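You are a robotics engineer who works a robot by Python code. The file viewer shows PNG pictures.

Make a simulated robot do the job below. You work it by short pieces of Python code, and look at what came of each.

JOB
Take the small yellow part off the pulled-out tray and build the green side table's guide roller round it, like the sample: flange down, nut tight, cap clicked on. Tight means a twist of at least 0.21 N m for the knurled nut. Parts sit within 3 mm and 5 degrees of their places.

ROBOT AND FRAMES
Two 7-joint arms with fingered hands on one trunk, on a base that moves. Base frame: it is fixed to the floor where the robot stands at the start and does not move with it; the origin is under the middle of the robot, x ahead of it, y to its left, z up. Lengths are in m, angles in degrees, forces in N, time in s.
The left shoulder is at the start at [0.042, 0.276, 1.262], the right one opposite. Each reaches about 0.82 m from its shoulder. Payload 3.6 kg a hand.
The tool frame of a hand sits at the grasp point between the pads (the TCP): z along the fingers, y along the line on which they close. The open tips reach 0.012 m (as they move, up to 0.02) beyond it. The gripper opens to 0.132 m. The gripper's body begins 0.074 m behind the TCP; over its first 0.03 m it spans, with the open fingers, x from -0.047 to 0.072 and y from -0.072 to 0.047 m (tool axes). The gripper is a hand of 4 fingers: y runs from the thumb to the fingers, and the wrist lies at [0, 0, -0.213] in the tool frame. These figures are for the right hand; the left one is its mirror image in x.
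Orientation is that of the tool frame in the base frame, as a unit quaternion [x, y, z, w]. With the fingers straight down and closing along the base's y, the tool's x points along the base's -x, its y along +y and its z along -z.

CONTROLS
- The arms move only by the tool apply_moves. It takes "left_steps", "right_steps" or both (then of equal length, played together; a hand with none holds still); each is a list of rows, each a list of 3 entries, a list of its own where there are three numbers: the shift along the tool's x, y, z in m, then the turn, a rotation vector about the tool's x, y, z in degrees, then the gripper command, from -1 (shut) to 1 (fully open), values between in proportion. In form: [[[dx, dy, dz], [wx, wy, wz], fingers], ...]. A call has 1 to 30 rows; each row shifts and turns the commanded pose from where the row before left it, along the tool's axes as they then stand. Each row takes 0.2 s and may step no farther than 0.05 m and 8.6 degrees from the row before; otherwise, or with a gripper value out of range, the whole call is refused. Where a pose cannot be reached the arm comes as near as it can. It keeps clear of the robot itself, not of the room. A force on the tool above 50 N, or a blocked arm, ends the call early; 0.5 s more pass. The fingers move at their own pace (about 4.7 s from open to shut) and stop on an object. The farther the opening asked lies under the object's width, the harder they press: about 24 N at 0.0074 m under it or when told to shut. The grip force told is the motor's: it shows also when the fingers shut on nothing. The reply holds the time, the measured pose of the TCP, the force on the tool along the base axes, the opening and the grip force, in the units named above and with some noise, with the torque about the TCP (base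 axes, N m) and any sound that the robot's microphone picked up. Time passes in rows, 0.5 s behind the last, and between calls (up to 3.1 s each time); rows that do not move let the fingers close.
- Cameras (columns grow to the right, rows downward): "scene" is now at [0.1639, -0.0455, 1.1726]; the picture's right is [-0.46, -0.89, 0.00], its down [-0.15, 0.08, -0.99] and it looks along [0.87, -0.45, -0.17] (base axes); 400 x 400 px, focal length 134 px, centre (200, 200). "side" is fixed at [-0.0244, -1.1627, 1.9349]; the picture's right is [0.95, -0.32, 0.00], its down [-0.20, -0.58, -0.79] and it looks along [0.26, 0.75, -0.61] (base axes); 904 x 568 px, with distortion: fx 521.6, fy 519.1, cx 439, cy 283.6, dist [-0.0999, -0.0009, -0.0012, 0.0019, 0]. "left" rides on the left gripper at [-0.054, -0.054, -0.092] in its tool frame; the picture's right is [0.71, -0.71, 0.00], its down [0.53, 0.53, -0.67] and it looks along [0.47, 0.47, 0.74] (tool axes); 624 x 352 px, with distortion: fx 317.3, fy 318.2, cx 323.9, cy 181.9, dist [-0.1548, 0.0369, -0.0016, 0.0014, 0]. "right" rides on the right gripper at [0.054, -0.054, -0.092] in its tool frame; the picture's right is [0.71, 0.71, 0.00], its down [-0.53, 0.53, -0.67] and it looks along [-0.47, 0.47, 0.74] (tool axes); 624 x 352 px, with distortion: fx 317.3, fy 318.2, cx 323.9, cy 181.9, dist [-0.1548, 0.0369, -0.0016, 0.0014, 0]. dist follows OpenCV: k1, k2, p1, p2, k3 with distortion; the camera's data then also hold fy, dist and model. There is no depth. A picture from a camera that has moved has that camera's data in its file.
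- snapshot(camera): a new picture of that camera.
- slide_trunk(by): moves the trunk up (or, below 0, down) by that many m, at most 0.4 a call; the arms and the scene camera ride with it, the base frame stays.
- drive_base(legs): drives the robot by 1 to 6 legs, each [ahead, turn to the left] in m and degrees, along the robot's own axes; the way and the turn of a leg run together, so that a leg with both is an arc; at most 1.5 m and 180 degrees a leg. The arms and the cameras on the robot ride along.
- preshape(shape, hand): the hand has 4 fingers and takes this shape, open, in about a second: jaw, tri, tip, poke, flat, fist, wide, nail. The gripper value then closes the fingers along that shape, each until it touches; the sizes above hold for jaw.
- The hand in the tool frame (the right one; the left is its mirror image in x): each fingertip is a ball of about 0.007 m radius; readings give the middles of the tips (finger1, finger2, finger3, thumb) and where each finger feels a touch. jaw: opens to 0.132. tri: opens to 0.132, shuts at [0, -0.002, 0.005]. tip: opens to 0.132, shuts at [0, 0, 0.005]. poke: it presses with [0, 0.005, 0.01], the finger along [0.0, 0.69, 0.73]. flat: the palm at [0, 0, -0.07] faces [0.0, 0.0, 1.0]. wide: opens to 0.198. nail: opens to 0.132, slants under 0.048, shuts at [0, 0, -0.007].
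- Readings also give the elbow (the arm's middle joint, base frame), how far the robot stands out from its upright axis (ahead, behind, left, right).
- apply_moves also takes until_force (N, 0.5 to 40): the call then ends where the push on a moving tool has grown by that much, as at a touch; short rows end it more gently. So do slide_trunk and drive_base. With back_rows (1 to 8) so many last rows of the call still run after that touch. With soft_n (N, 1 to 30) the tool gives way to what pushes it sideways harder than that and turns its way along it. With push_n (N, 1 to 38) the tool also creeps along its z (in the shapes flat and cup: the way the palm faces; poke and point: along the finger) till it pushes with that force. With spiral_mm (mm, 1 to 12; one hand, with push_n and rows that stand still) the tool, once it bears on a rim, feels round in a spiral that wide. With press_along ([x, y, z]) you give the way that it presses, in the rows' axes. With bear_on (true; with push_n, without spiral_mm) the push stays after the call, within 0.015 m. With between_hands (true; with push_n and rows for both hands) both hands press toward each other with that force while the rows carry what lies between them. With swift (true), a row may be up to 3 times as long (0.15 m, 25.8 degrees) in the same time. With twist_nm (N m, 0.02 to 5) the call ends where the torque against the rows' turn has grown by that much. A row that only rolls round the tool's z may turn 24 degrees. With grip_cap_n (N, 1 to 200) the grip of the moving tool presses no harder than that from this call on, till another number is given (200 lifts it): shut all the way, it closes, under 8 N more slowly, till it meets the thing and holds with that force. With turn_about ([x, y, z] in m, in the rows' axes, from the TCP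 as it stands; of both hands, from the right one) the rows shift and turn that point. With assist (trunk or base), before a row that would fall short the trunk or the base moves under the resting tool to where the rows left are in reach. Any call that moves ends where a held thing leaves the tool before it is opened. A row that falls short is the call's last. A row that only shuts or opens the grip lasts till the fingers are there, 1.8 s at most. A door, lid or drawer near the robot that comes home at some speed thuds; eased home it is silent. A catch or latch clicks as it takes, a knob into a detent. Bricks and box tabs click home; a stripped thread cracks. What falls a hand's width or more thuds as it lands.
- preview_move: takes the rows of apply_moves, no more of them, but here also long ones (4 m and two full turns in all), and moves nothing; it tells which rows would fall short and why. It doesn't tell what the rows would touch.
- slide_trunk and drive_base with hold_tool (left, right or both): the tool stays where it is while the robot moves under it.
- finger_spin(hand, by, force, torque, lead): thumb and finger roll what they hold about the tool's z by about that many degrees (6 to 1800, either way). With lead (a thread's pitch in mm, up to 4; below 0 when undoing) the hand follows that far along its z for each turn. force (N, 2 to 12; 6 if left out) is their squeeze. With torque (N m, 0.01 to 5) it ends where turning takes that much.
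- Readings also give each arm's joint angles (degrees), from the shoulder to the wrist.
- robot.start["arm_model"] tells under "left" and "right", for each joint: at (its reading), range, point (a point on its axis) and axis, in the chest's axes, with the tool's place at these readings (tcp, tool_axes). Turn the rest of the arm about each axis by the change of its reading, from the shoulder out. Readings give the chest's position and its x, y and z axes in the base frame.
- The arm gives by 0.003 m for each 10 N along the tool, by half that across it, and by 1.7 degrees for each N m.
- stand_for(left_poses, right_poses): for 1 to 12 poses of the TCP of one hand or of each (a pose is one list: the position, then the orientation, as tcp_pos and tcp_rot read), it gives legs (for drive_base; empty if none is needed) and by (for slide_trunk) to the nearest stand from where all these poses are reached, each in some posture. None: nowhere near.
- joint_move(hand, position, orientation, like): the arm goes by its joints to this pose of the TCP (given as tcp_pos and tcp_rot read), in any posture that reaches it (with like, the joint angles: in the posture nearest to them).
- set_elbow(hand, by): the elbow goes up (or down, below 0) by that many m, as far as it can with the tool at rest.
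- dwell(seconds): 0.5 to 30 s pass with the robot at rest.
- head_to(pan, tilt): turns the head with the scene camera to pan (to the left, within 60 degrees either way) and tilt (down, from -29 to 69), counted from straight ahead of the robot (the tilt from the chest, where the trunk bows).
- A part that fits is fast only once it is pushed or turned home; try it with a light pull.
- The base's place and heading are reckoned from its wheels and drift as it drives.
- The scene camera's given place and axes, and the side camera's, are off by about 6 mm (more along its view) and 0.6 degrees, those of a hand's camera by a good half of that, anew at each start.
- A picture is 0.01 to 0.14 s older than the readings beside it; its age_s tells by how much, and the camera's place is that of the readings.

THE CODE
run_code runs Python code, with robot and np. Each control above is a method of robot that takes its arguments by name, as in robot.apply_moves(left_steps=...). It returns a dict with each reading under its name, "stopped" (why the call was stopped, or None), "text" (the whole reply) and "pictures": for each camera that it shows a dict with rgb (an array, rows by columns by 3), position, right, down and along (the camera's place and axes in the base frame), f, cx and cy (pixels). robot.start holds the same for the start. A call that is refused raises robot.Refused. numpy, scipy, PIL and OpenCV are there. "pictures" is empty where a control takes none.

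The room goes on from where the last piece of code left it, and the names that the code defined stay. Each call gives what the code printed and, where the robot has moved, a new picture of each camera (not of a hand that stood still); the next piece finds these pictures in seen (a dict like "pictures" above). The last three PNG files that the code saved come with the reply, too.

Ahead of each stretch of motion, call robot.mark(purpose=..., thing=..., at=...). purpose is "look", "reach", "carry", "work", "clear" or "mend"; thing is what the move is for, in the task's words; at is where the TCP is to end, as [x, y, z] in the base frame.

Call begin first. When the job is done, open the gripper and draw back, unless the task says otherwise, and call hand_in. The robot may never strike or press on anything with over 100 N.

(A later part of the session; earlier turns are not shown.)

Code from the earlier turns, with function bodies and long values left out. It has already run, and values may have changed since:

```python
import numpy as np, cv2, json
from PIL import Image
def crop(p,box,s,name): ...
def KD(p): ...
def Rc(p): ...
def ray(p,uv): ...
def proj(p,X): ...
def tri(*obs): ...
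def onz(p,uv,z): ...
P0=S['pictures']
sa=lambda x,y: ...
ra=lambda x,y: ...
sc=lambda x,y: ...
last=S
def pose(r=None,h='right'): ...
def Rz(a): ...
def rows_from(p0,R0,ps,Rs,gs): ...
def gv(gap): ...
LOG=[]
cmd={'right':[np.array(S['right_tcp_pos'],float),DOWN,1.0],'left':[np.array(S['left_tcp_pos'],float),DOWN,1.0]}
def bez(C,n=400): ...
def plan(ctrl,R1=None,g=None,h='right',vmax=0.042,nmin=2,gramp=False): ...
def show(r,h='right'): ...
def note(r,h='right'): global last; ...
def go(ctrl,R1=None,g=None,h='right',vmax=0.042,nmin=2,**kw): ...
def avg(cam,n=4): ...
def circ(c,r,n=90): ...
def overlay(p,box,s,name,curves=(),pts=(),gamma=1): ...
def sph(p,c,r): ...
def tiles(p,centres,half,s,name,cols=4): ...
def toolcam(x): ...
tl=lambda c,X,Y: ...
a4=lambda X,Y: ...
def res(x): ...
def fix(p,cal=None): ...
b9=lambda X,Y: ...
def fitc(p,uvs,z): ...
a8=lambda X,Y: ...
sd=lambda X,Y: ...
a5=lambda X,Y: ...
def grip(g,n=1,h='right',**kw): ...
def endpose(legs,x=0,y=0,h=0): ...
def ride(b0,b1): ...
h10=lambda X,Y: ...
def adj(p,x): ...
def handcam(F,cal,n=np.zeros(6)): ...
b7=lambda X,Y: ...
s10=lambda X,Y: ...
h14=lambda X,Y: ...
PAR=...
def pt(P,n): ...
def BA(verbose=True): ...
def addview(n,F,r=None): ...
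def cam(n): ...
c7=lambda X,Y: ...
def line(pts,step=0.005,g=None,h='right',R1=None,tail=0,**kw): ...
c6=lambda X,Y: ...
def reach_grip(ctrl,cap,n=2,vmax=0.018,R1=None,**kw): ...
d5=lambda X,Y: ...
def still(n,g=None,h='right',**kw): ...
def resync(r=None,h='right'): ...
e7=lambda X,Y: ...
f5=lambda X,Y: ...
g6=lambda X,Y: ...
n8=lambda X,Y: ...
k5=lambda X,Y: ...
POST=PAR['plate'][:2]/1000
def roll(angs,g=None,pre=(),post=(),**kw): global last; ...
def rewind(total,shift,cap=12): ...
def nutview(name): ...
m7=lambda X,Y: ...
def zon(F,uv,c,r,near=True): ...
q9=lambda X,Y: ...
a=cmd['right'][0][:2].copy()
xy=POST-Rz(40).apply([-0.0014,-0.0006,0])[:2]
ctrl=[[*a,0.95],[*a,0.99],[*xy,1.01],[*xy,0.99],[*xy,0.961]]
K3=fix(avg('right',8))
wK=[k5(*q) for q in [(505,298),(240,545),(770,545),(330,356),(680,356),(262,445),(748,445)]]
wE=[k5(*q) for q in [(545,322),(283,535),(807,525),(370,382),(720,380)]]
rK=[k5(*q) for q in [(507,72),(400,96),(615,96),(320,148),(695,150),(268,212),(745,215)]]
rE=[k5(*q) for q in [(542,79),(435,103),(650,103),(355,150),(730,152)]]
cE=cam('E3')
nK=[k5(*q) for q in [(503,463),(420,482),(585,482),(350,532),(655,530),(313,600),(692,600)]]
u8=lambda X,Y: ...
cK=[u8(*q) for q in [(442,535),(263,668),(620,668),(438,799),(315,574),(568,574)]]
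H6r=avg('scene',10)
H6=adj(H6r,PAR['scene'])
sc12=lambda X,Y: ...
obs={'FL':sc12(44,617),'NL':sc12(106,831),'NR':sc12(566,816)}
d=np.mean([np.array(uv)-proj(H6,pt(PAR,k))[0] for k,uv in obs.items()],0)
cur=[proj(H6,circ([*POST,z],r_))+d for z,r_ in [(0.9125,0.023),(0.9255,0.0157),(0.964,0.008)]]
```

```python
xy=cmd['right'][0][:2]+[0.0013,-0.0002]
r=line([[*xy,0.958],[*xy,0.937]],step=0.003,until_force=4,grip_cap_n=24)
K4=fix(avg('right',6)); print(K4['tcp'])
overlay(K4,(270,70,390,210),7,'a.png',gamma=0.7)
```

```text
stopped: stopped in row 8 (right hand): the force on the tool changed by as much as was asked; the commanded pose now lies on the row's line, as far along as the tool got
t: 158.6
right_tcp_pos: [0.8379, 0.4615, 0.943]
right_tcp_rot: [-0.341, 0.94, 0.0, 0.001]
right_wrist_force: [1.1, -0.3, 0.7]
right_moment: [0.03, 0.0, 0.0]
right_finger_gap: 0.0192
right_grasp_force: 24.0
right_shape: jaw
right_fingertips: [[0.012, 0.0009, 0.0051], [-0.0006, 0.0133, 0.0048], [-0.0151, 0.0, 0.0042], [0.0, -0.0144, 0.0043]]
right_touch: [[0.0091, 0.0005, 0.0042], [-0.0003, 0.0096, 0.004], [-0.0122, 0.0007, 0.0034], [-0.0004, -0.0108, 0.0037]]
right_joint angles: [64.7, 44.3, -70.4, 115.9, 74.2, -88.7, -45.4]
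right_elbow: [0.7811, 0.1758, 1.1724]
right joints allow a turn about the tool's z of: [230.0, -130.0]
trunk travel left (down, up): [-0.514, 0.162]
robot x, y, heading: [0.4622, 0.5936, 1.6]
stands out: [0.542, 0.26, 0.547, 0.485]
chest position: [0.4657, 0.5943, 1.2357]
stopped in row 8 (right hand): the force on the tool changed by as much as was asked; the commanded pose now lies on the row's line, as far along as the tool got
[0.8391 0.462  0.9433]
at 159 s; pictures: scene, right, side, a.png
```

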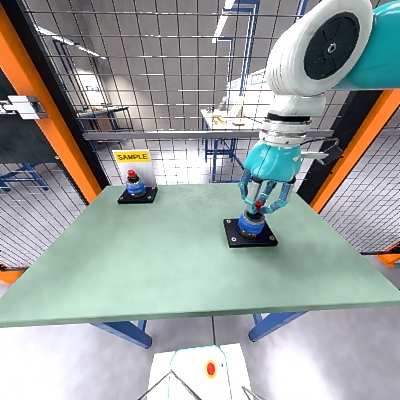

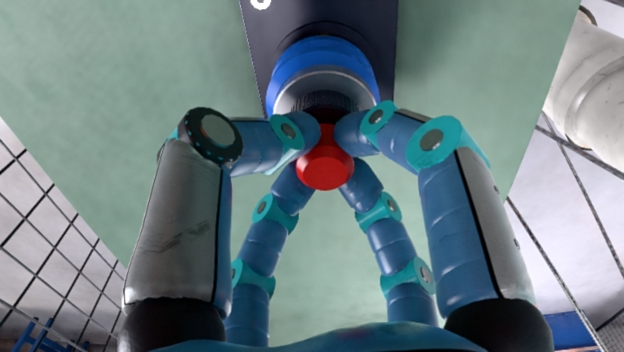

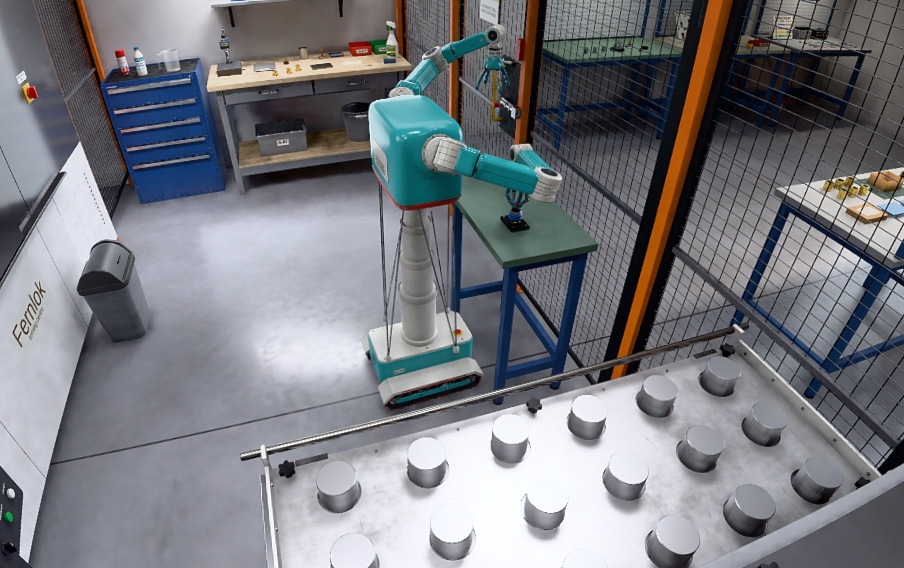

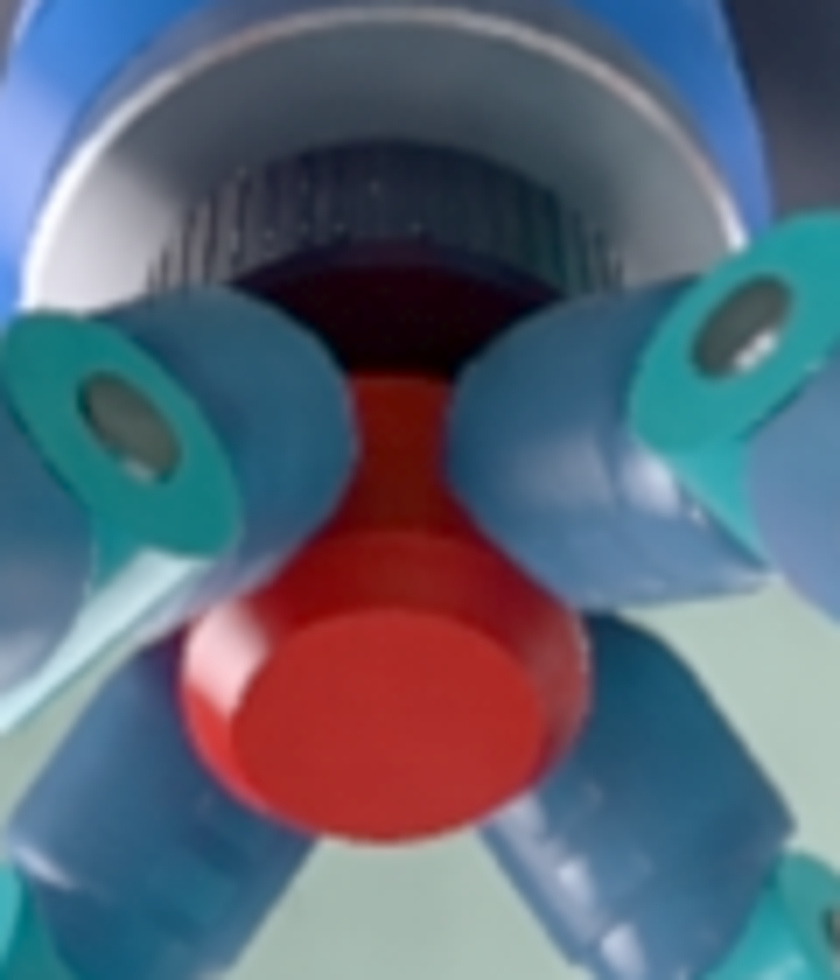

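```python
robot.mark(purpose='work',thing='red cap',at=[*xy,0.940])
r=still(7,push_n=15)
K5=fix(avg('right',6)); print(K5['tcp'])
overlay(K5,(270,70,390,210),7,'a.png',gamma=0.7)
```

```text
stopped: None
t: 160.2
right_tcp_pos: [0.8381, 0.4618, 0.941]
right_tcp_rot: [-0.34, 0.94, 0.0, 0.001]
right_wrist_force: [-3.4, -4.7, 14.8]
right_mean force: [-2.18, -3.16, 12.09]
right_moment: [-0.05, 0.02, -0.02]
right_finger_gap: 0.0194
right_grasp_force: 23.7
right_shape: jaw
right_fingertips: [[0.012, 0.0009, 0.0051], [-0.0006, 0.0133, 0.0048], [-0.014, 0.0003, 0.0036], [0.0, -0.0144, 0.0043]]
right_touch: [[0.0101, -0.0004, 0.0041], [0.0, 0.0095, 0.0039], [-0.0111, -0.0006, 0.0044], [0.0001, -0.0106, 0.0033]]
right_joint angles: [64.5, 44.2, -70.5, 115.5, 73.8, -88.6, -45.6]
right_elbow: [0.7824, 0.1784, 1.1686]
right joints allow a turn about the tool's z of: [230.0, -130.0]
trunk travel left (down, up): [-0.514, 0.162]
robot x, y, heading: [0.4622, 0.5936, 1.6]
stands out: [0.541, 0.26, 0.547, 0.484]
chest position: [0.4653, 0.5948, 1.2363]
heard: snap
[0.8383 0.4616 0.9412]
at 160 s; pictures: scene, side, a.png
```

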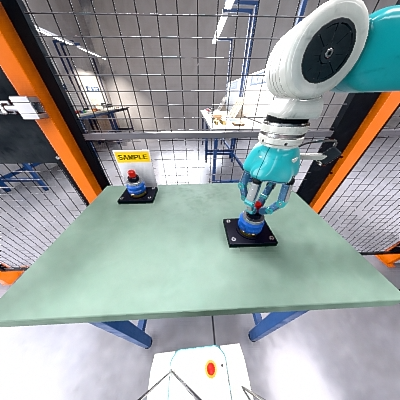

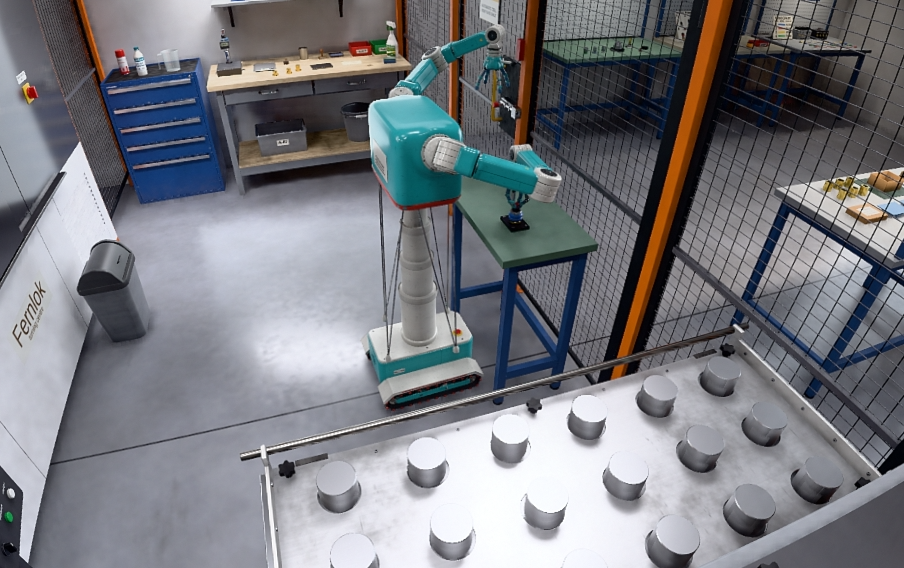

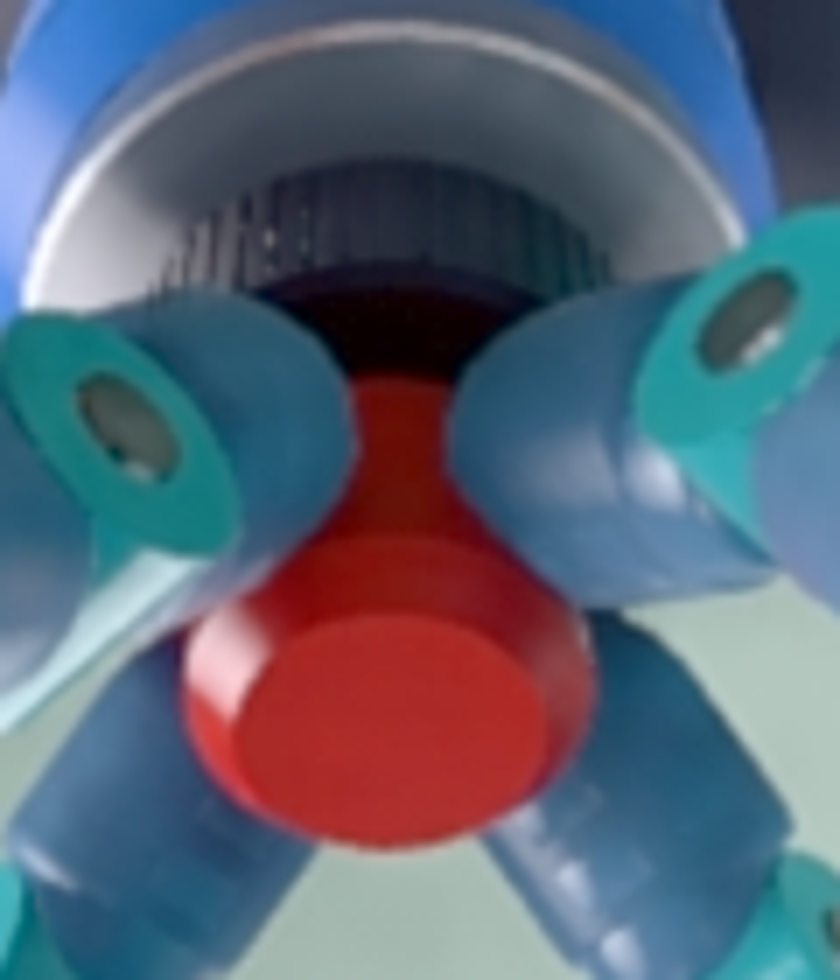

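```python
def up(d,n=1):
    global last
    r=robot.apply_moves(right_steps=[[[0,0,-d/n],[0,0,0],-1]]*n); last=r; LOG.append(r)
    print(r['stopped'],r['right_tcp_pos'],r['right_wrist_force'],[l for l in r['text'].split('\n') if 'heard' in l]); return r
r=up(0.001); tot=0.001
for i in range(4):
    fz=r['right_wrist_force'][2]
    if fz<-2.0 or tot>0.008 or r['stopped']: break
    d=float(np.clip((fz+2.3)*0.00029,0.0004,0.004)); tot+=d
    r=up(d,2 if d>0.002 else 1)
print(tot)
K6=fix(avg('right',6)); print(K6['tcp'])
overlay(K6,(270,70,390,210),7,'a.png',gamma=0.7)
```

```text
None [0.8381, 0.4618, 0.9411] [-2.7, -4.1, 12.4] []
None [0.838, 0.4616, 0.9414] [-0.6, -1.7, 5.8] []
None [0.8374, 0.4626, 0.942] [0.1, -2.3, -1.5] []
None [0.8374, 0.4626, 0.942] [0.9, -2.2, -1.0] []
None [0.8373, 0.4626, 0.9421] [1.2, -2.5, -4.1] []
0.008149
[0.8377 0.4611 0.9419]
at 162 s; pictures: scene, side, a.png
```

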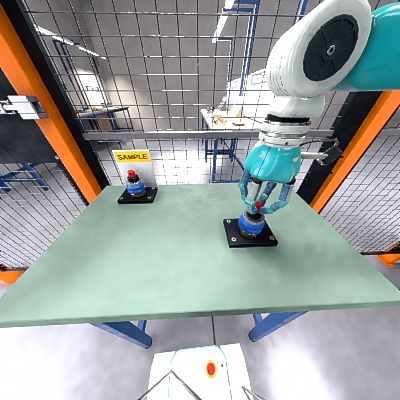

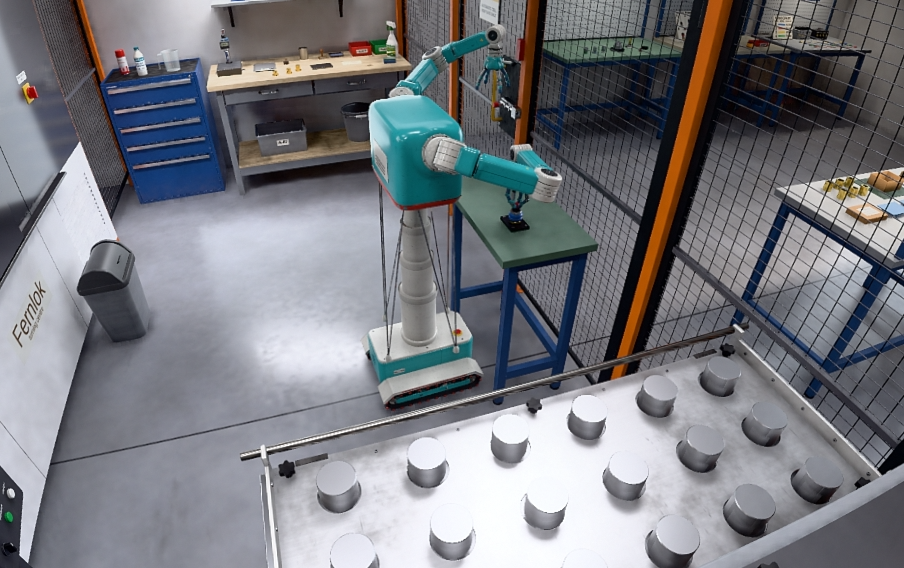

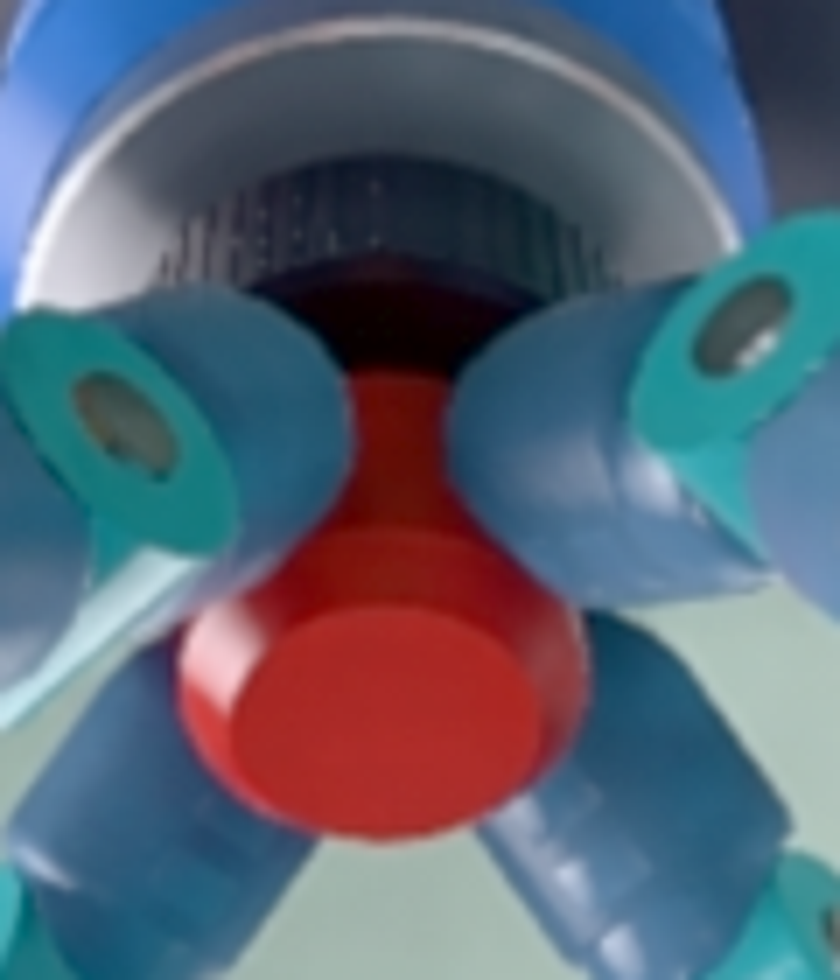

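```python
robot.mark(purpose='clear',thing='guide roller',at=[0.82,0.33,1.04])
r=still(1,g=gv(0.04))
cmd['right'][0]=np.array(r['right_tcp_pos'],float); xy=cmd['right'][0][:2].copy()
r=go([[*xy,1.0],[*xy,1.04],[0.82,0.33,1.04]],g=1.0,vmax=0.018)
Z=fix(avg('right',8))
crop(Z,(230,160,370,310),7,'a.png')
HZ=avg('scene',8)
a=Image.fromarray(HZ['rgb']).crop((110,160,165,215)).resize((660,660),Image.BICUBIC); b=Image.fromarray(HZ['rgb']).crop((218,190,283,255)).resize((660,660),Image.BICUBIC)
Image.fromarray(np.hstack([a,b])).save('b.png')
SZ=avg('side',6)
dif=np.abs(SZ['rgb'].astype(float)-P0['side']['rgb']).max(2); Image.fromarray(np.clip(dif*3,0,255).astype(np.uint8)).save('c.png')
print([ (q.get('t'),l) for q in LOG for l in q['text'].split('\n') if 'heard' in l])
```

```text
stopped: None
t: 164.0
right_tcp_pos: [0.8371, 0.4627, 0.942]
right_tcp_rot: [-0.341, 0.94, 0.001, 0.0]
right_wrist_force: [-0.1, -0.2, 0.4]
right_mean force: [-0.25, -0.71, 0.63]
right_moment: [-0.01, -0.02, 0.0]
right_finger_gap: 0.0401
right_grasp_force: 0.1
right_shape: jaw
right_fingertips: [[0.0268, 0.0002, 0.0051], [0.0002, 0.0258, 0.0049], [-0.0261, 0.0003, 0.005], [-0.0001, -0.0255, 0.0047]]
right_joint angles: [64.6, 44.3, -70.4, 115.9, 74.1, -88.7, -45.3]
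right_elbow: [0.7801, 0.1787, 1.1727]
right joints allow a turn about the tool's z of: [230.0, -130.0]
trunk travel left (down, up): [-0.514, 0.162]
robot x, y, heading: [0.4622, 0.5936, 1.6]
stands out: [0.542, 0.26, 0.547, 0.485]
chest position: [0.4663, 0.595, 1.2365]
stopped: None
t: 167.2
right_tcp_pos: [0.8203, 0.3286, 1.0413]
right_tcp_rot: [-0.341, 0.94, 0.001, 0.0]
right_wrist_force: [-0.2, -0.4, 0.1]
right_moment: [-0.02, 0.02, -0.01]
right_finger_gap: 0.1319
right_grasp_force: 0.0
right_shape: jaw
right_fingertips: [[0.0732, -0.0002, 0.006], [-0.0007, 0.0732, 0.0055], [-0.0738, -0.0004, 0.0047], [0.0001, -0.0728, 0.0059]]
right_joint angles: [62.8, 73.4, -56.2, 129.7, 90.9, -91.1, -58.7]
right_elbow: [0.6988, 0.0655, 1.2475]
right joints allow a turn about the tool's z of: [230.0, -110.0]
trunk travel left (down, up): [-0.514, 0.162]
robot x, y, heading: [0.4622, 0.5936, 1.6]
stands out: [0.542, 0.26, 0.547, 0.598]
chest position: [0.4661, 0.5949, 1.2365]
[(160.2, 'heard: snap')]
at 167 s; pictures: scene, right, side, a.png, b.png, c.png
```

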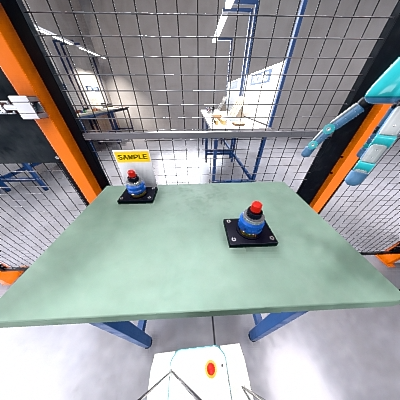

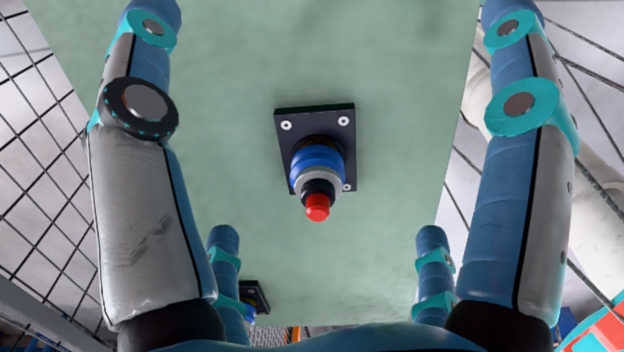

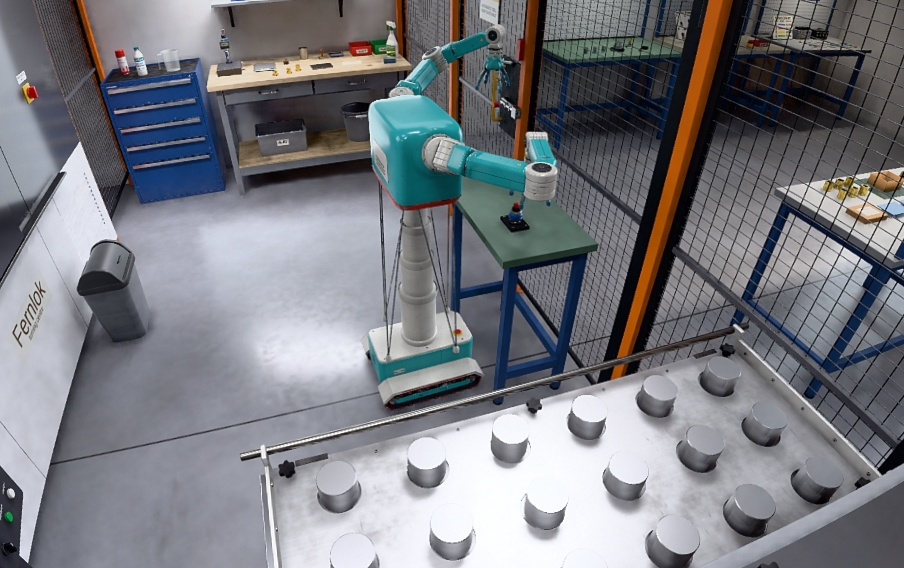

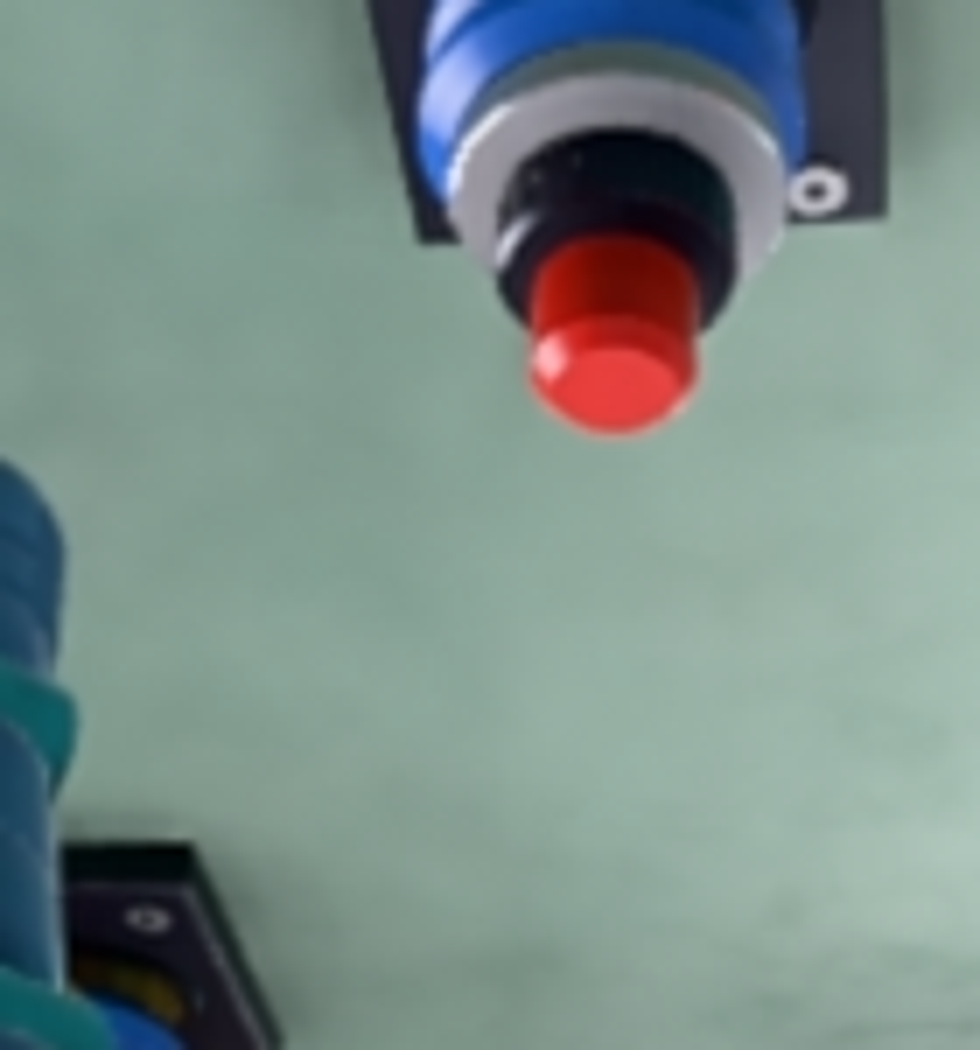

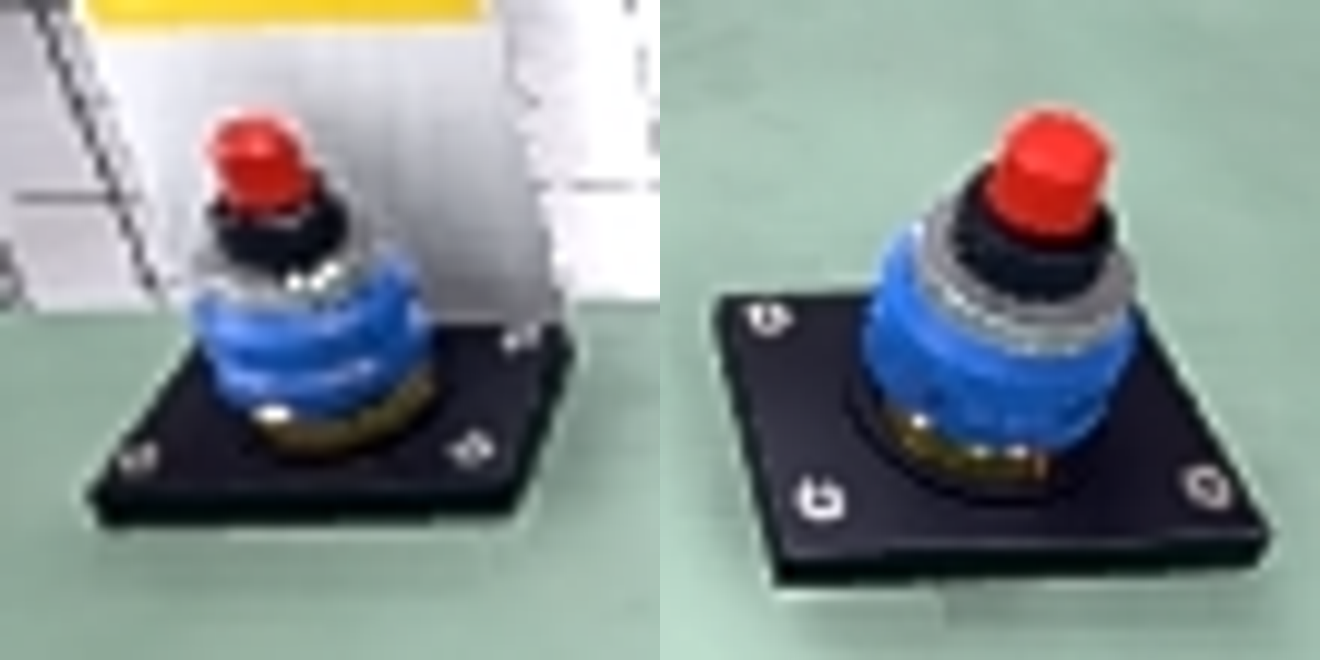

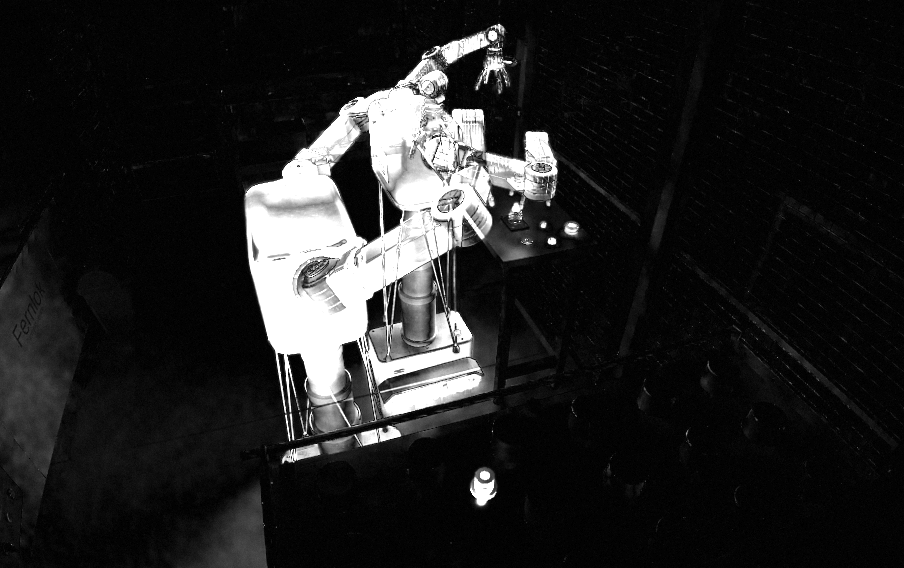

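```python
z7=lambda X,Y:(230+X/7,160+Y/7)
d=np.array(z7(818,191))-proj(Z,pt(PAR,'NL'))[0]; print(d)
rings=[(0.8655,0.0228),(0.8715,0.0228),(0.8965,0.0268),(0.9125,0.0231),(0.9255,0.0157),(0.9447,0.0079)]
overlay(Z,(270,115,370,230),9,'a.png',[proj(Z,circ([*POST,z],r_))+d for z,r_ in rings],gamma=0.7)
cb2=cam('B2'); overlay(cb2,(270,228,365,325),10,'b.png',[proj(cb2,circ([*PAR['samp'][:2]/1000,z],r_)) for z,r_ in rings],gamma=0.7)
rb=[k5(*q) for q in [(493,205),(205,470),(780,465),(300,275),(680,270)]]
print('roller',fitc(K3,rb,0.8975)[:2]-fitc(K3,rK,0.8655)[:2])
```

```text
[ 1.1197 -1.1262]
roller [0.0014 0.0015]
at 167 s; pictures: a.png, b.png
```

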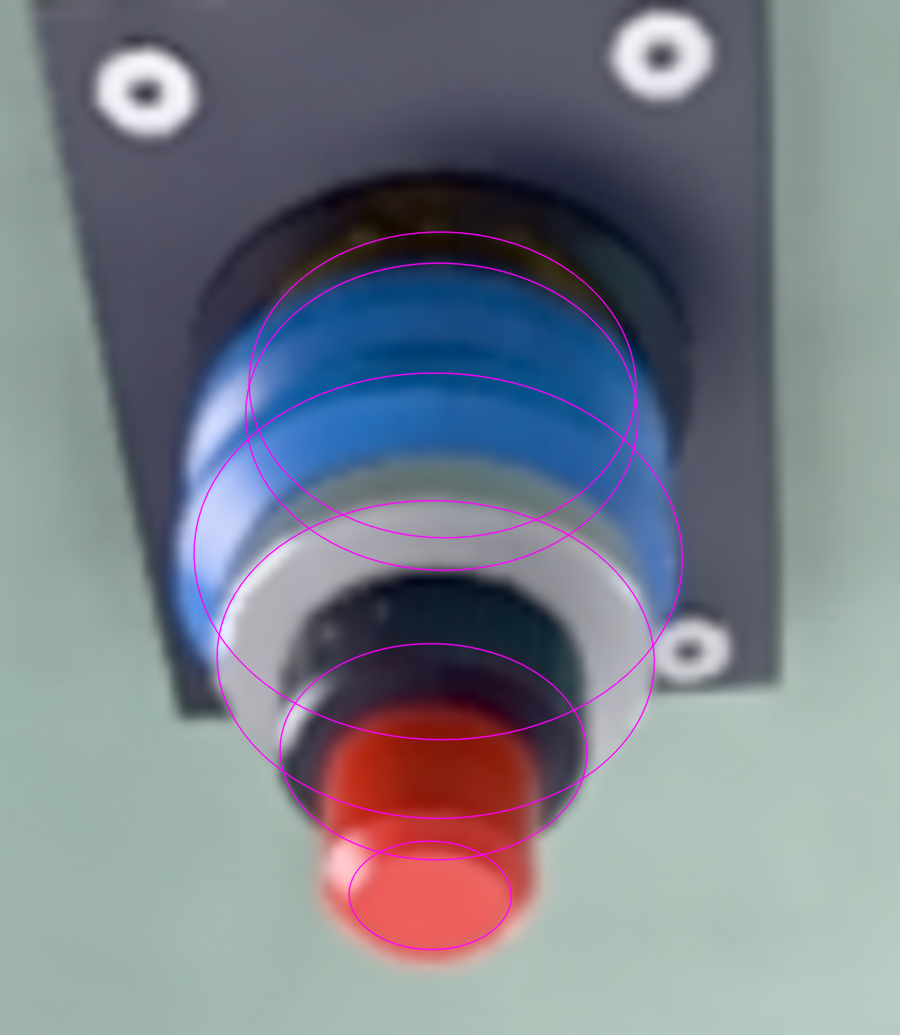

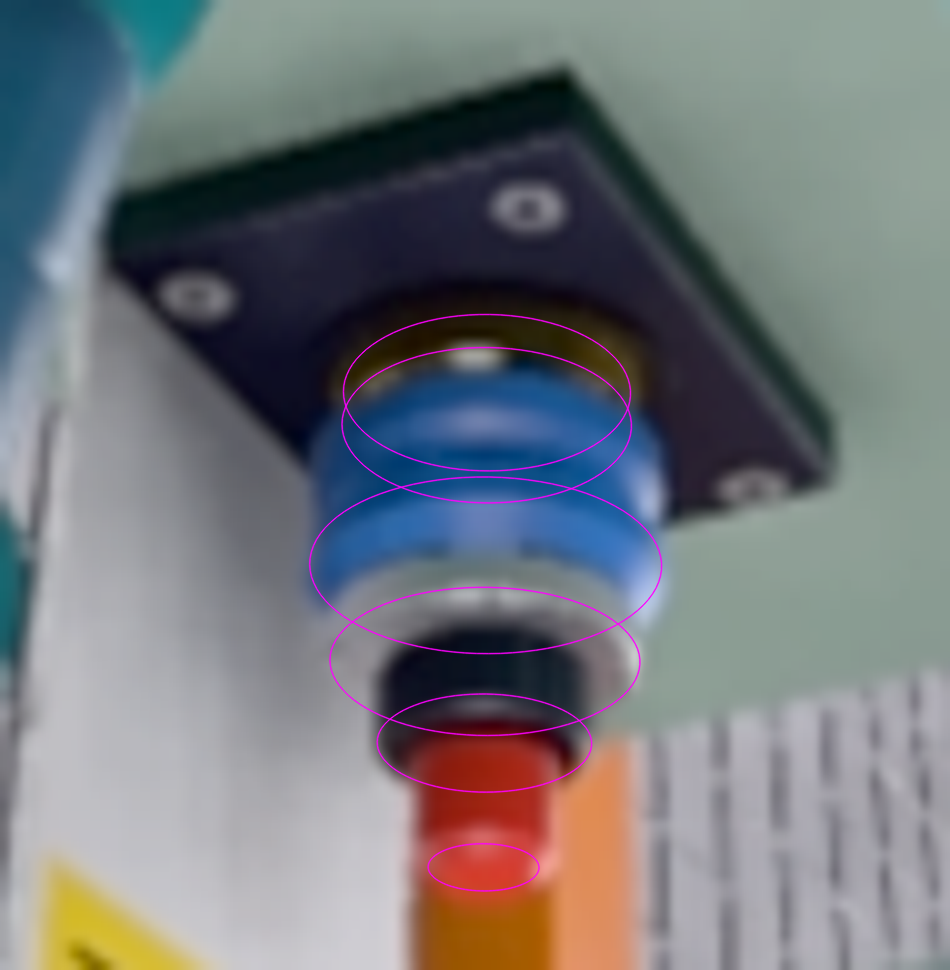

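Request:
hand_in()

```text
Handed in.
```

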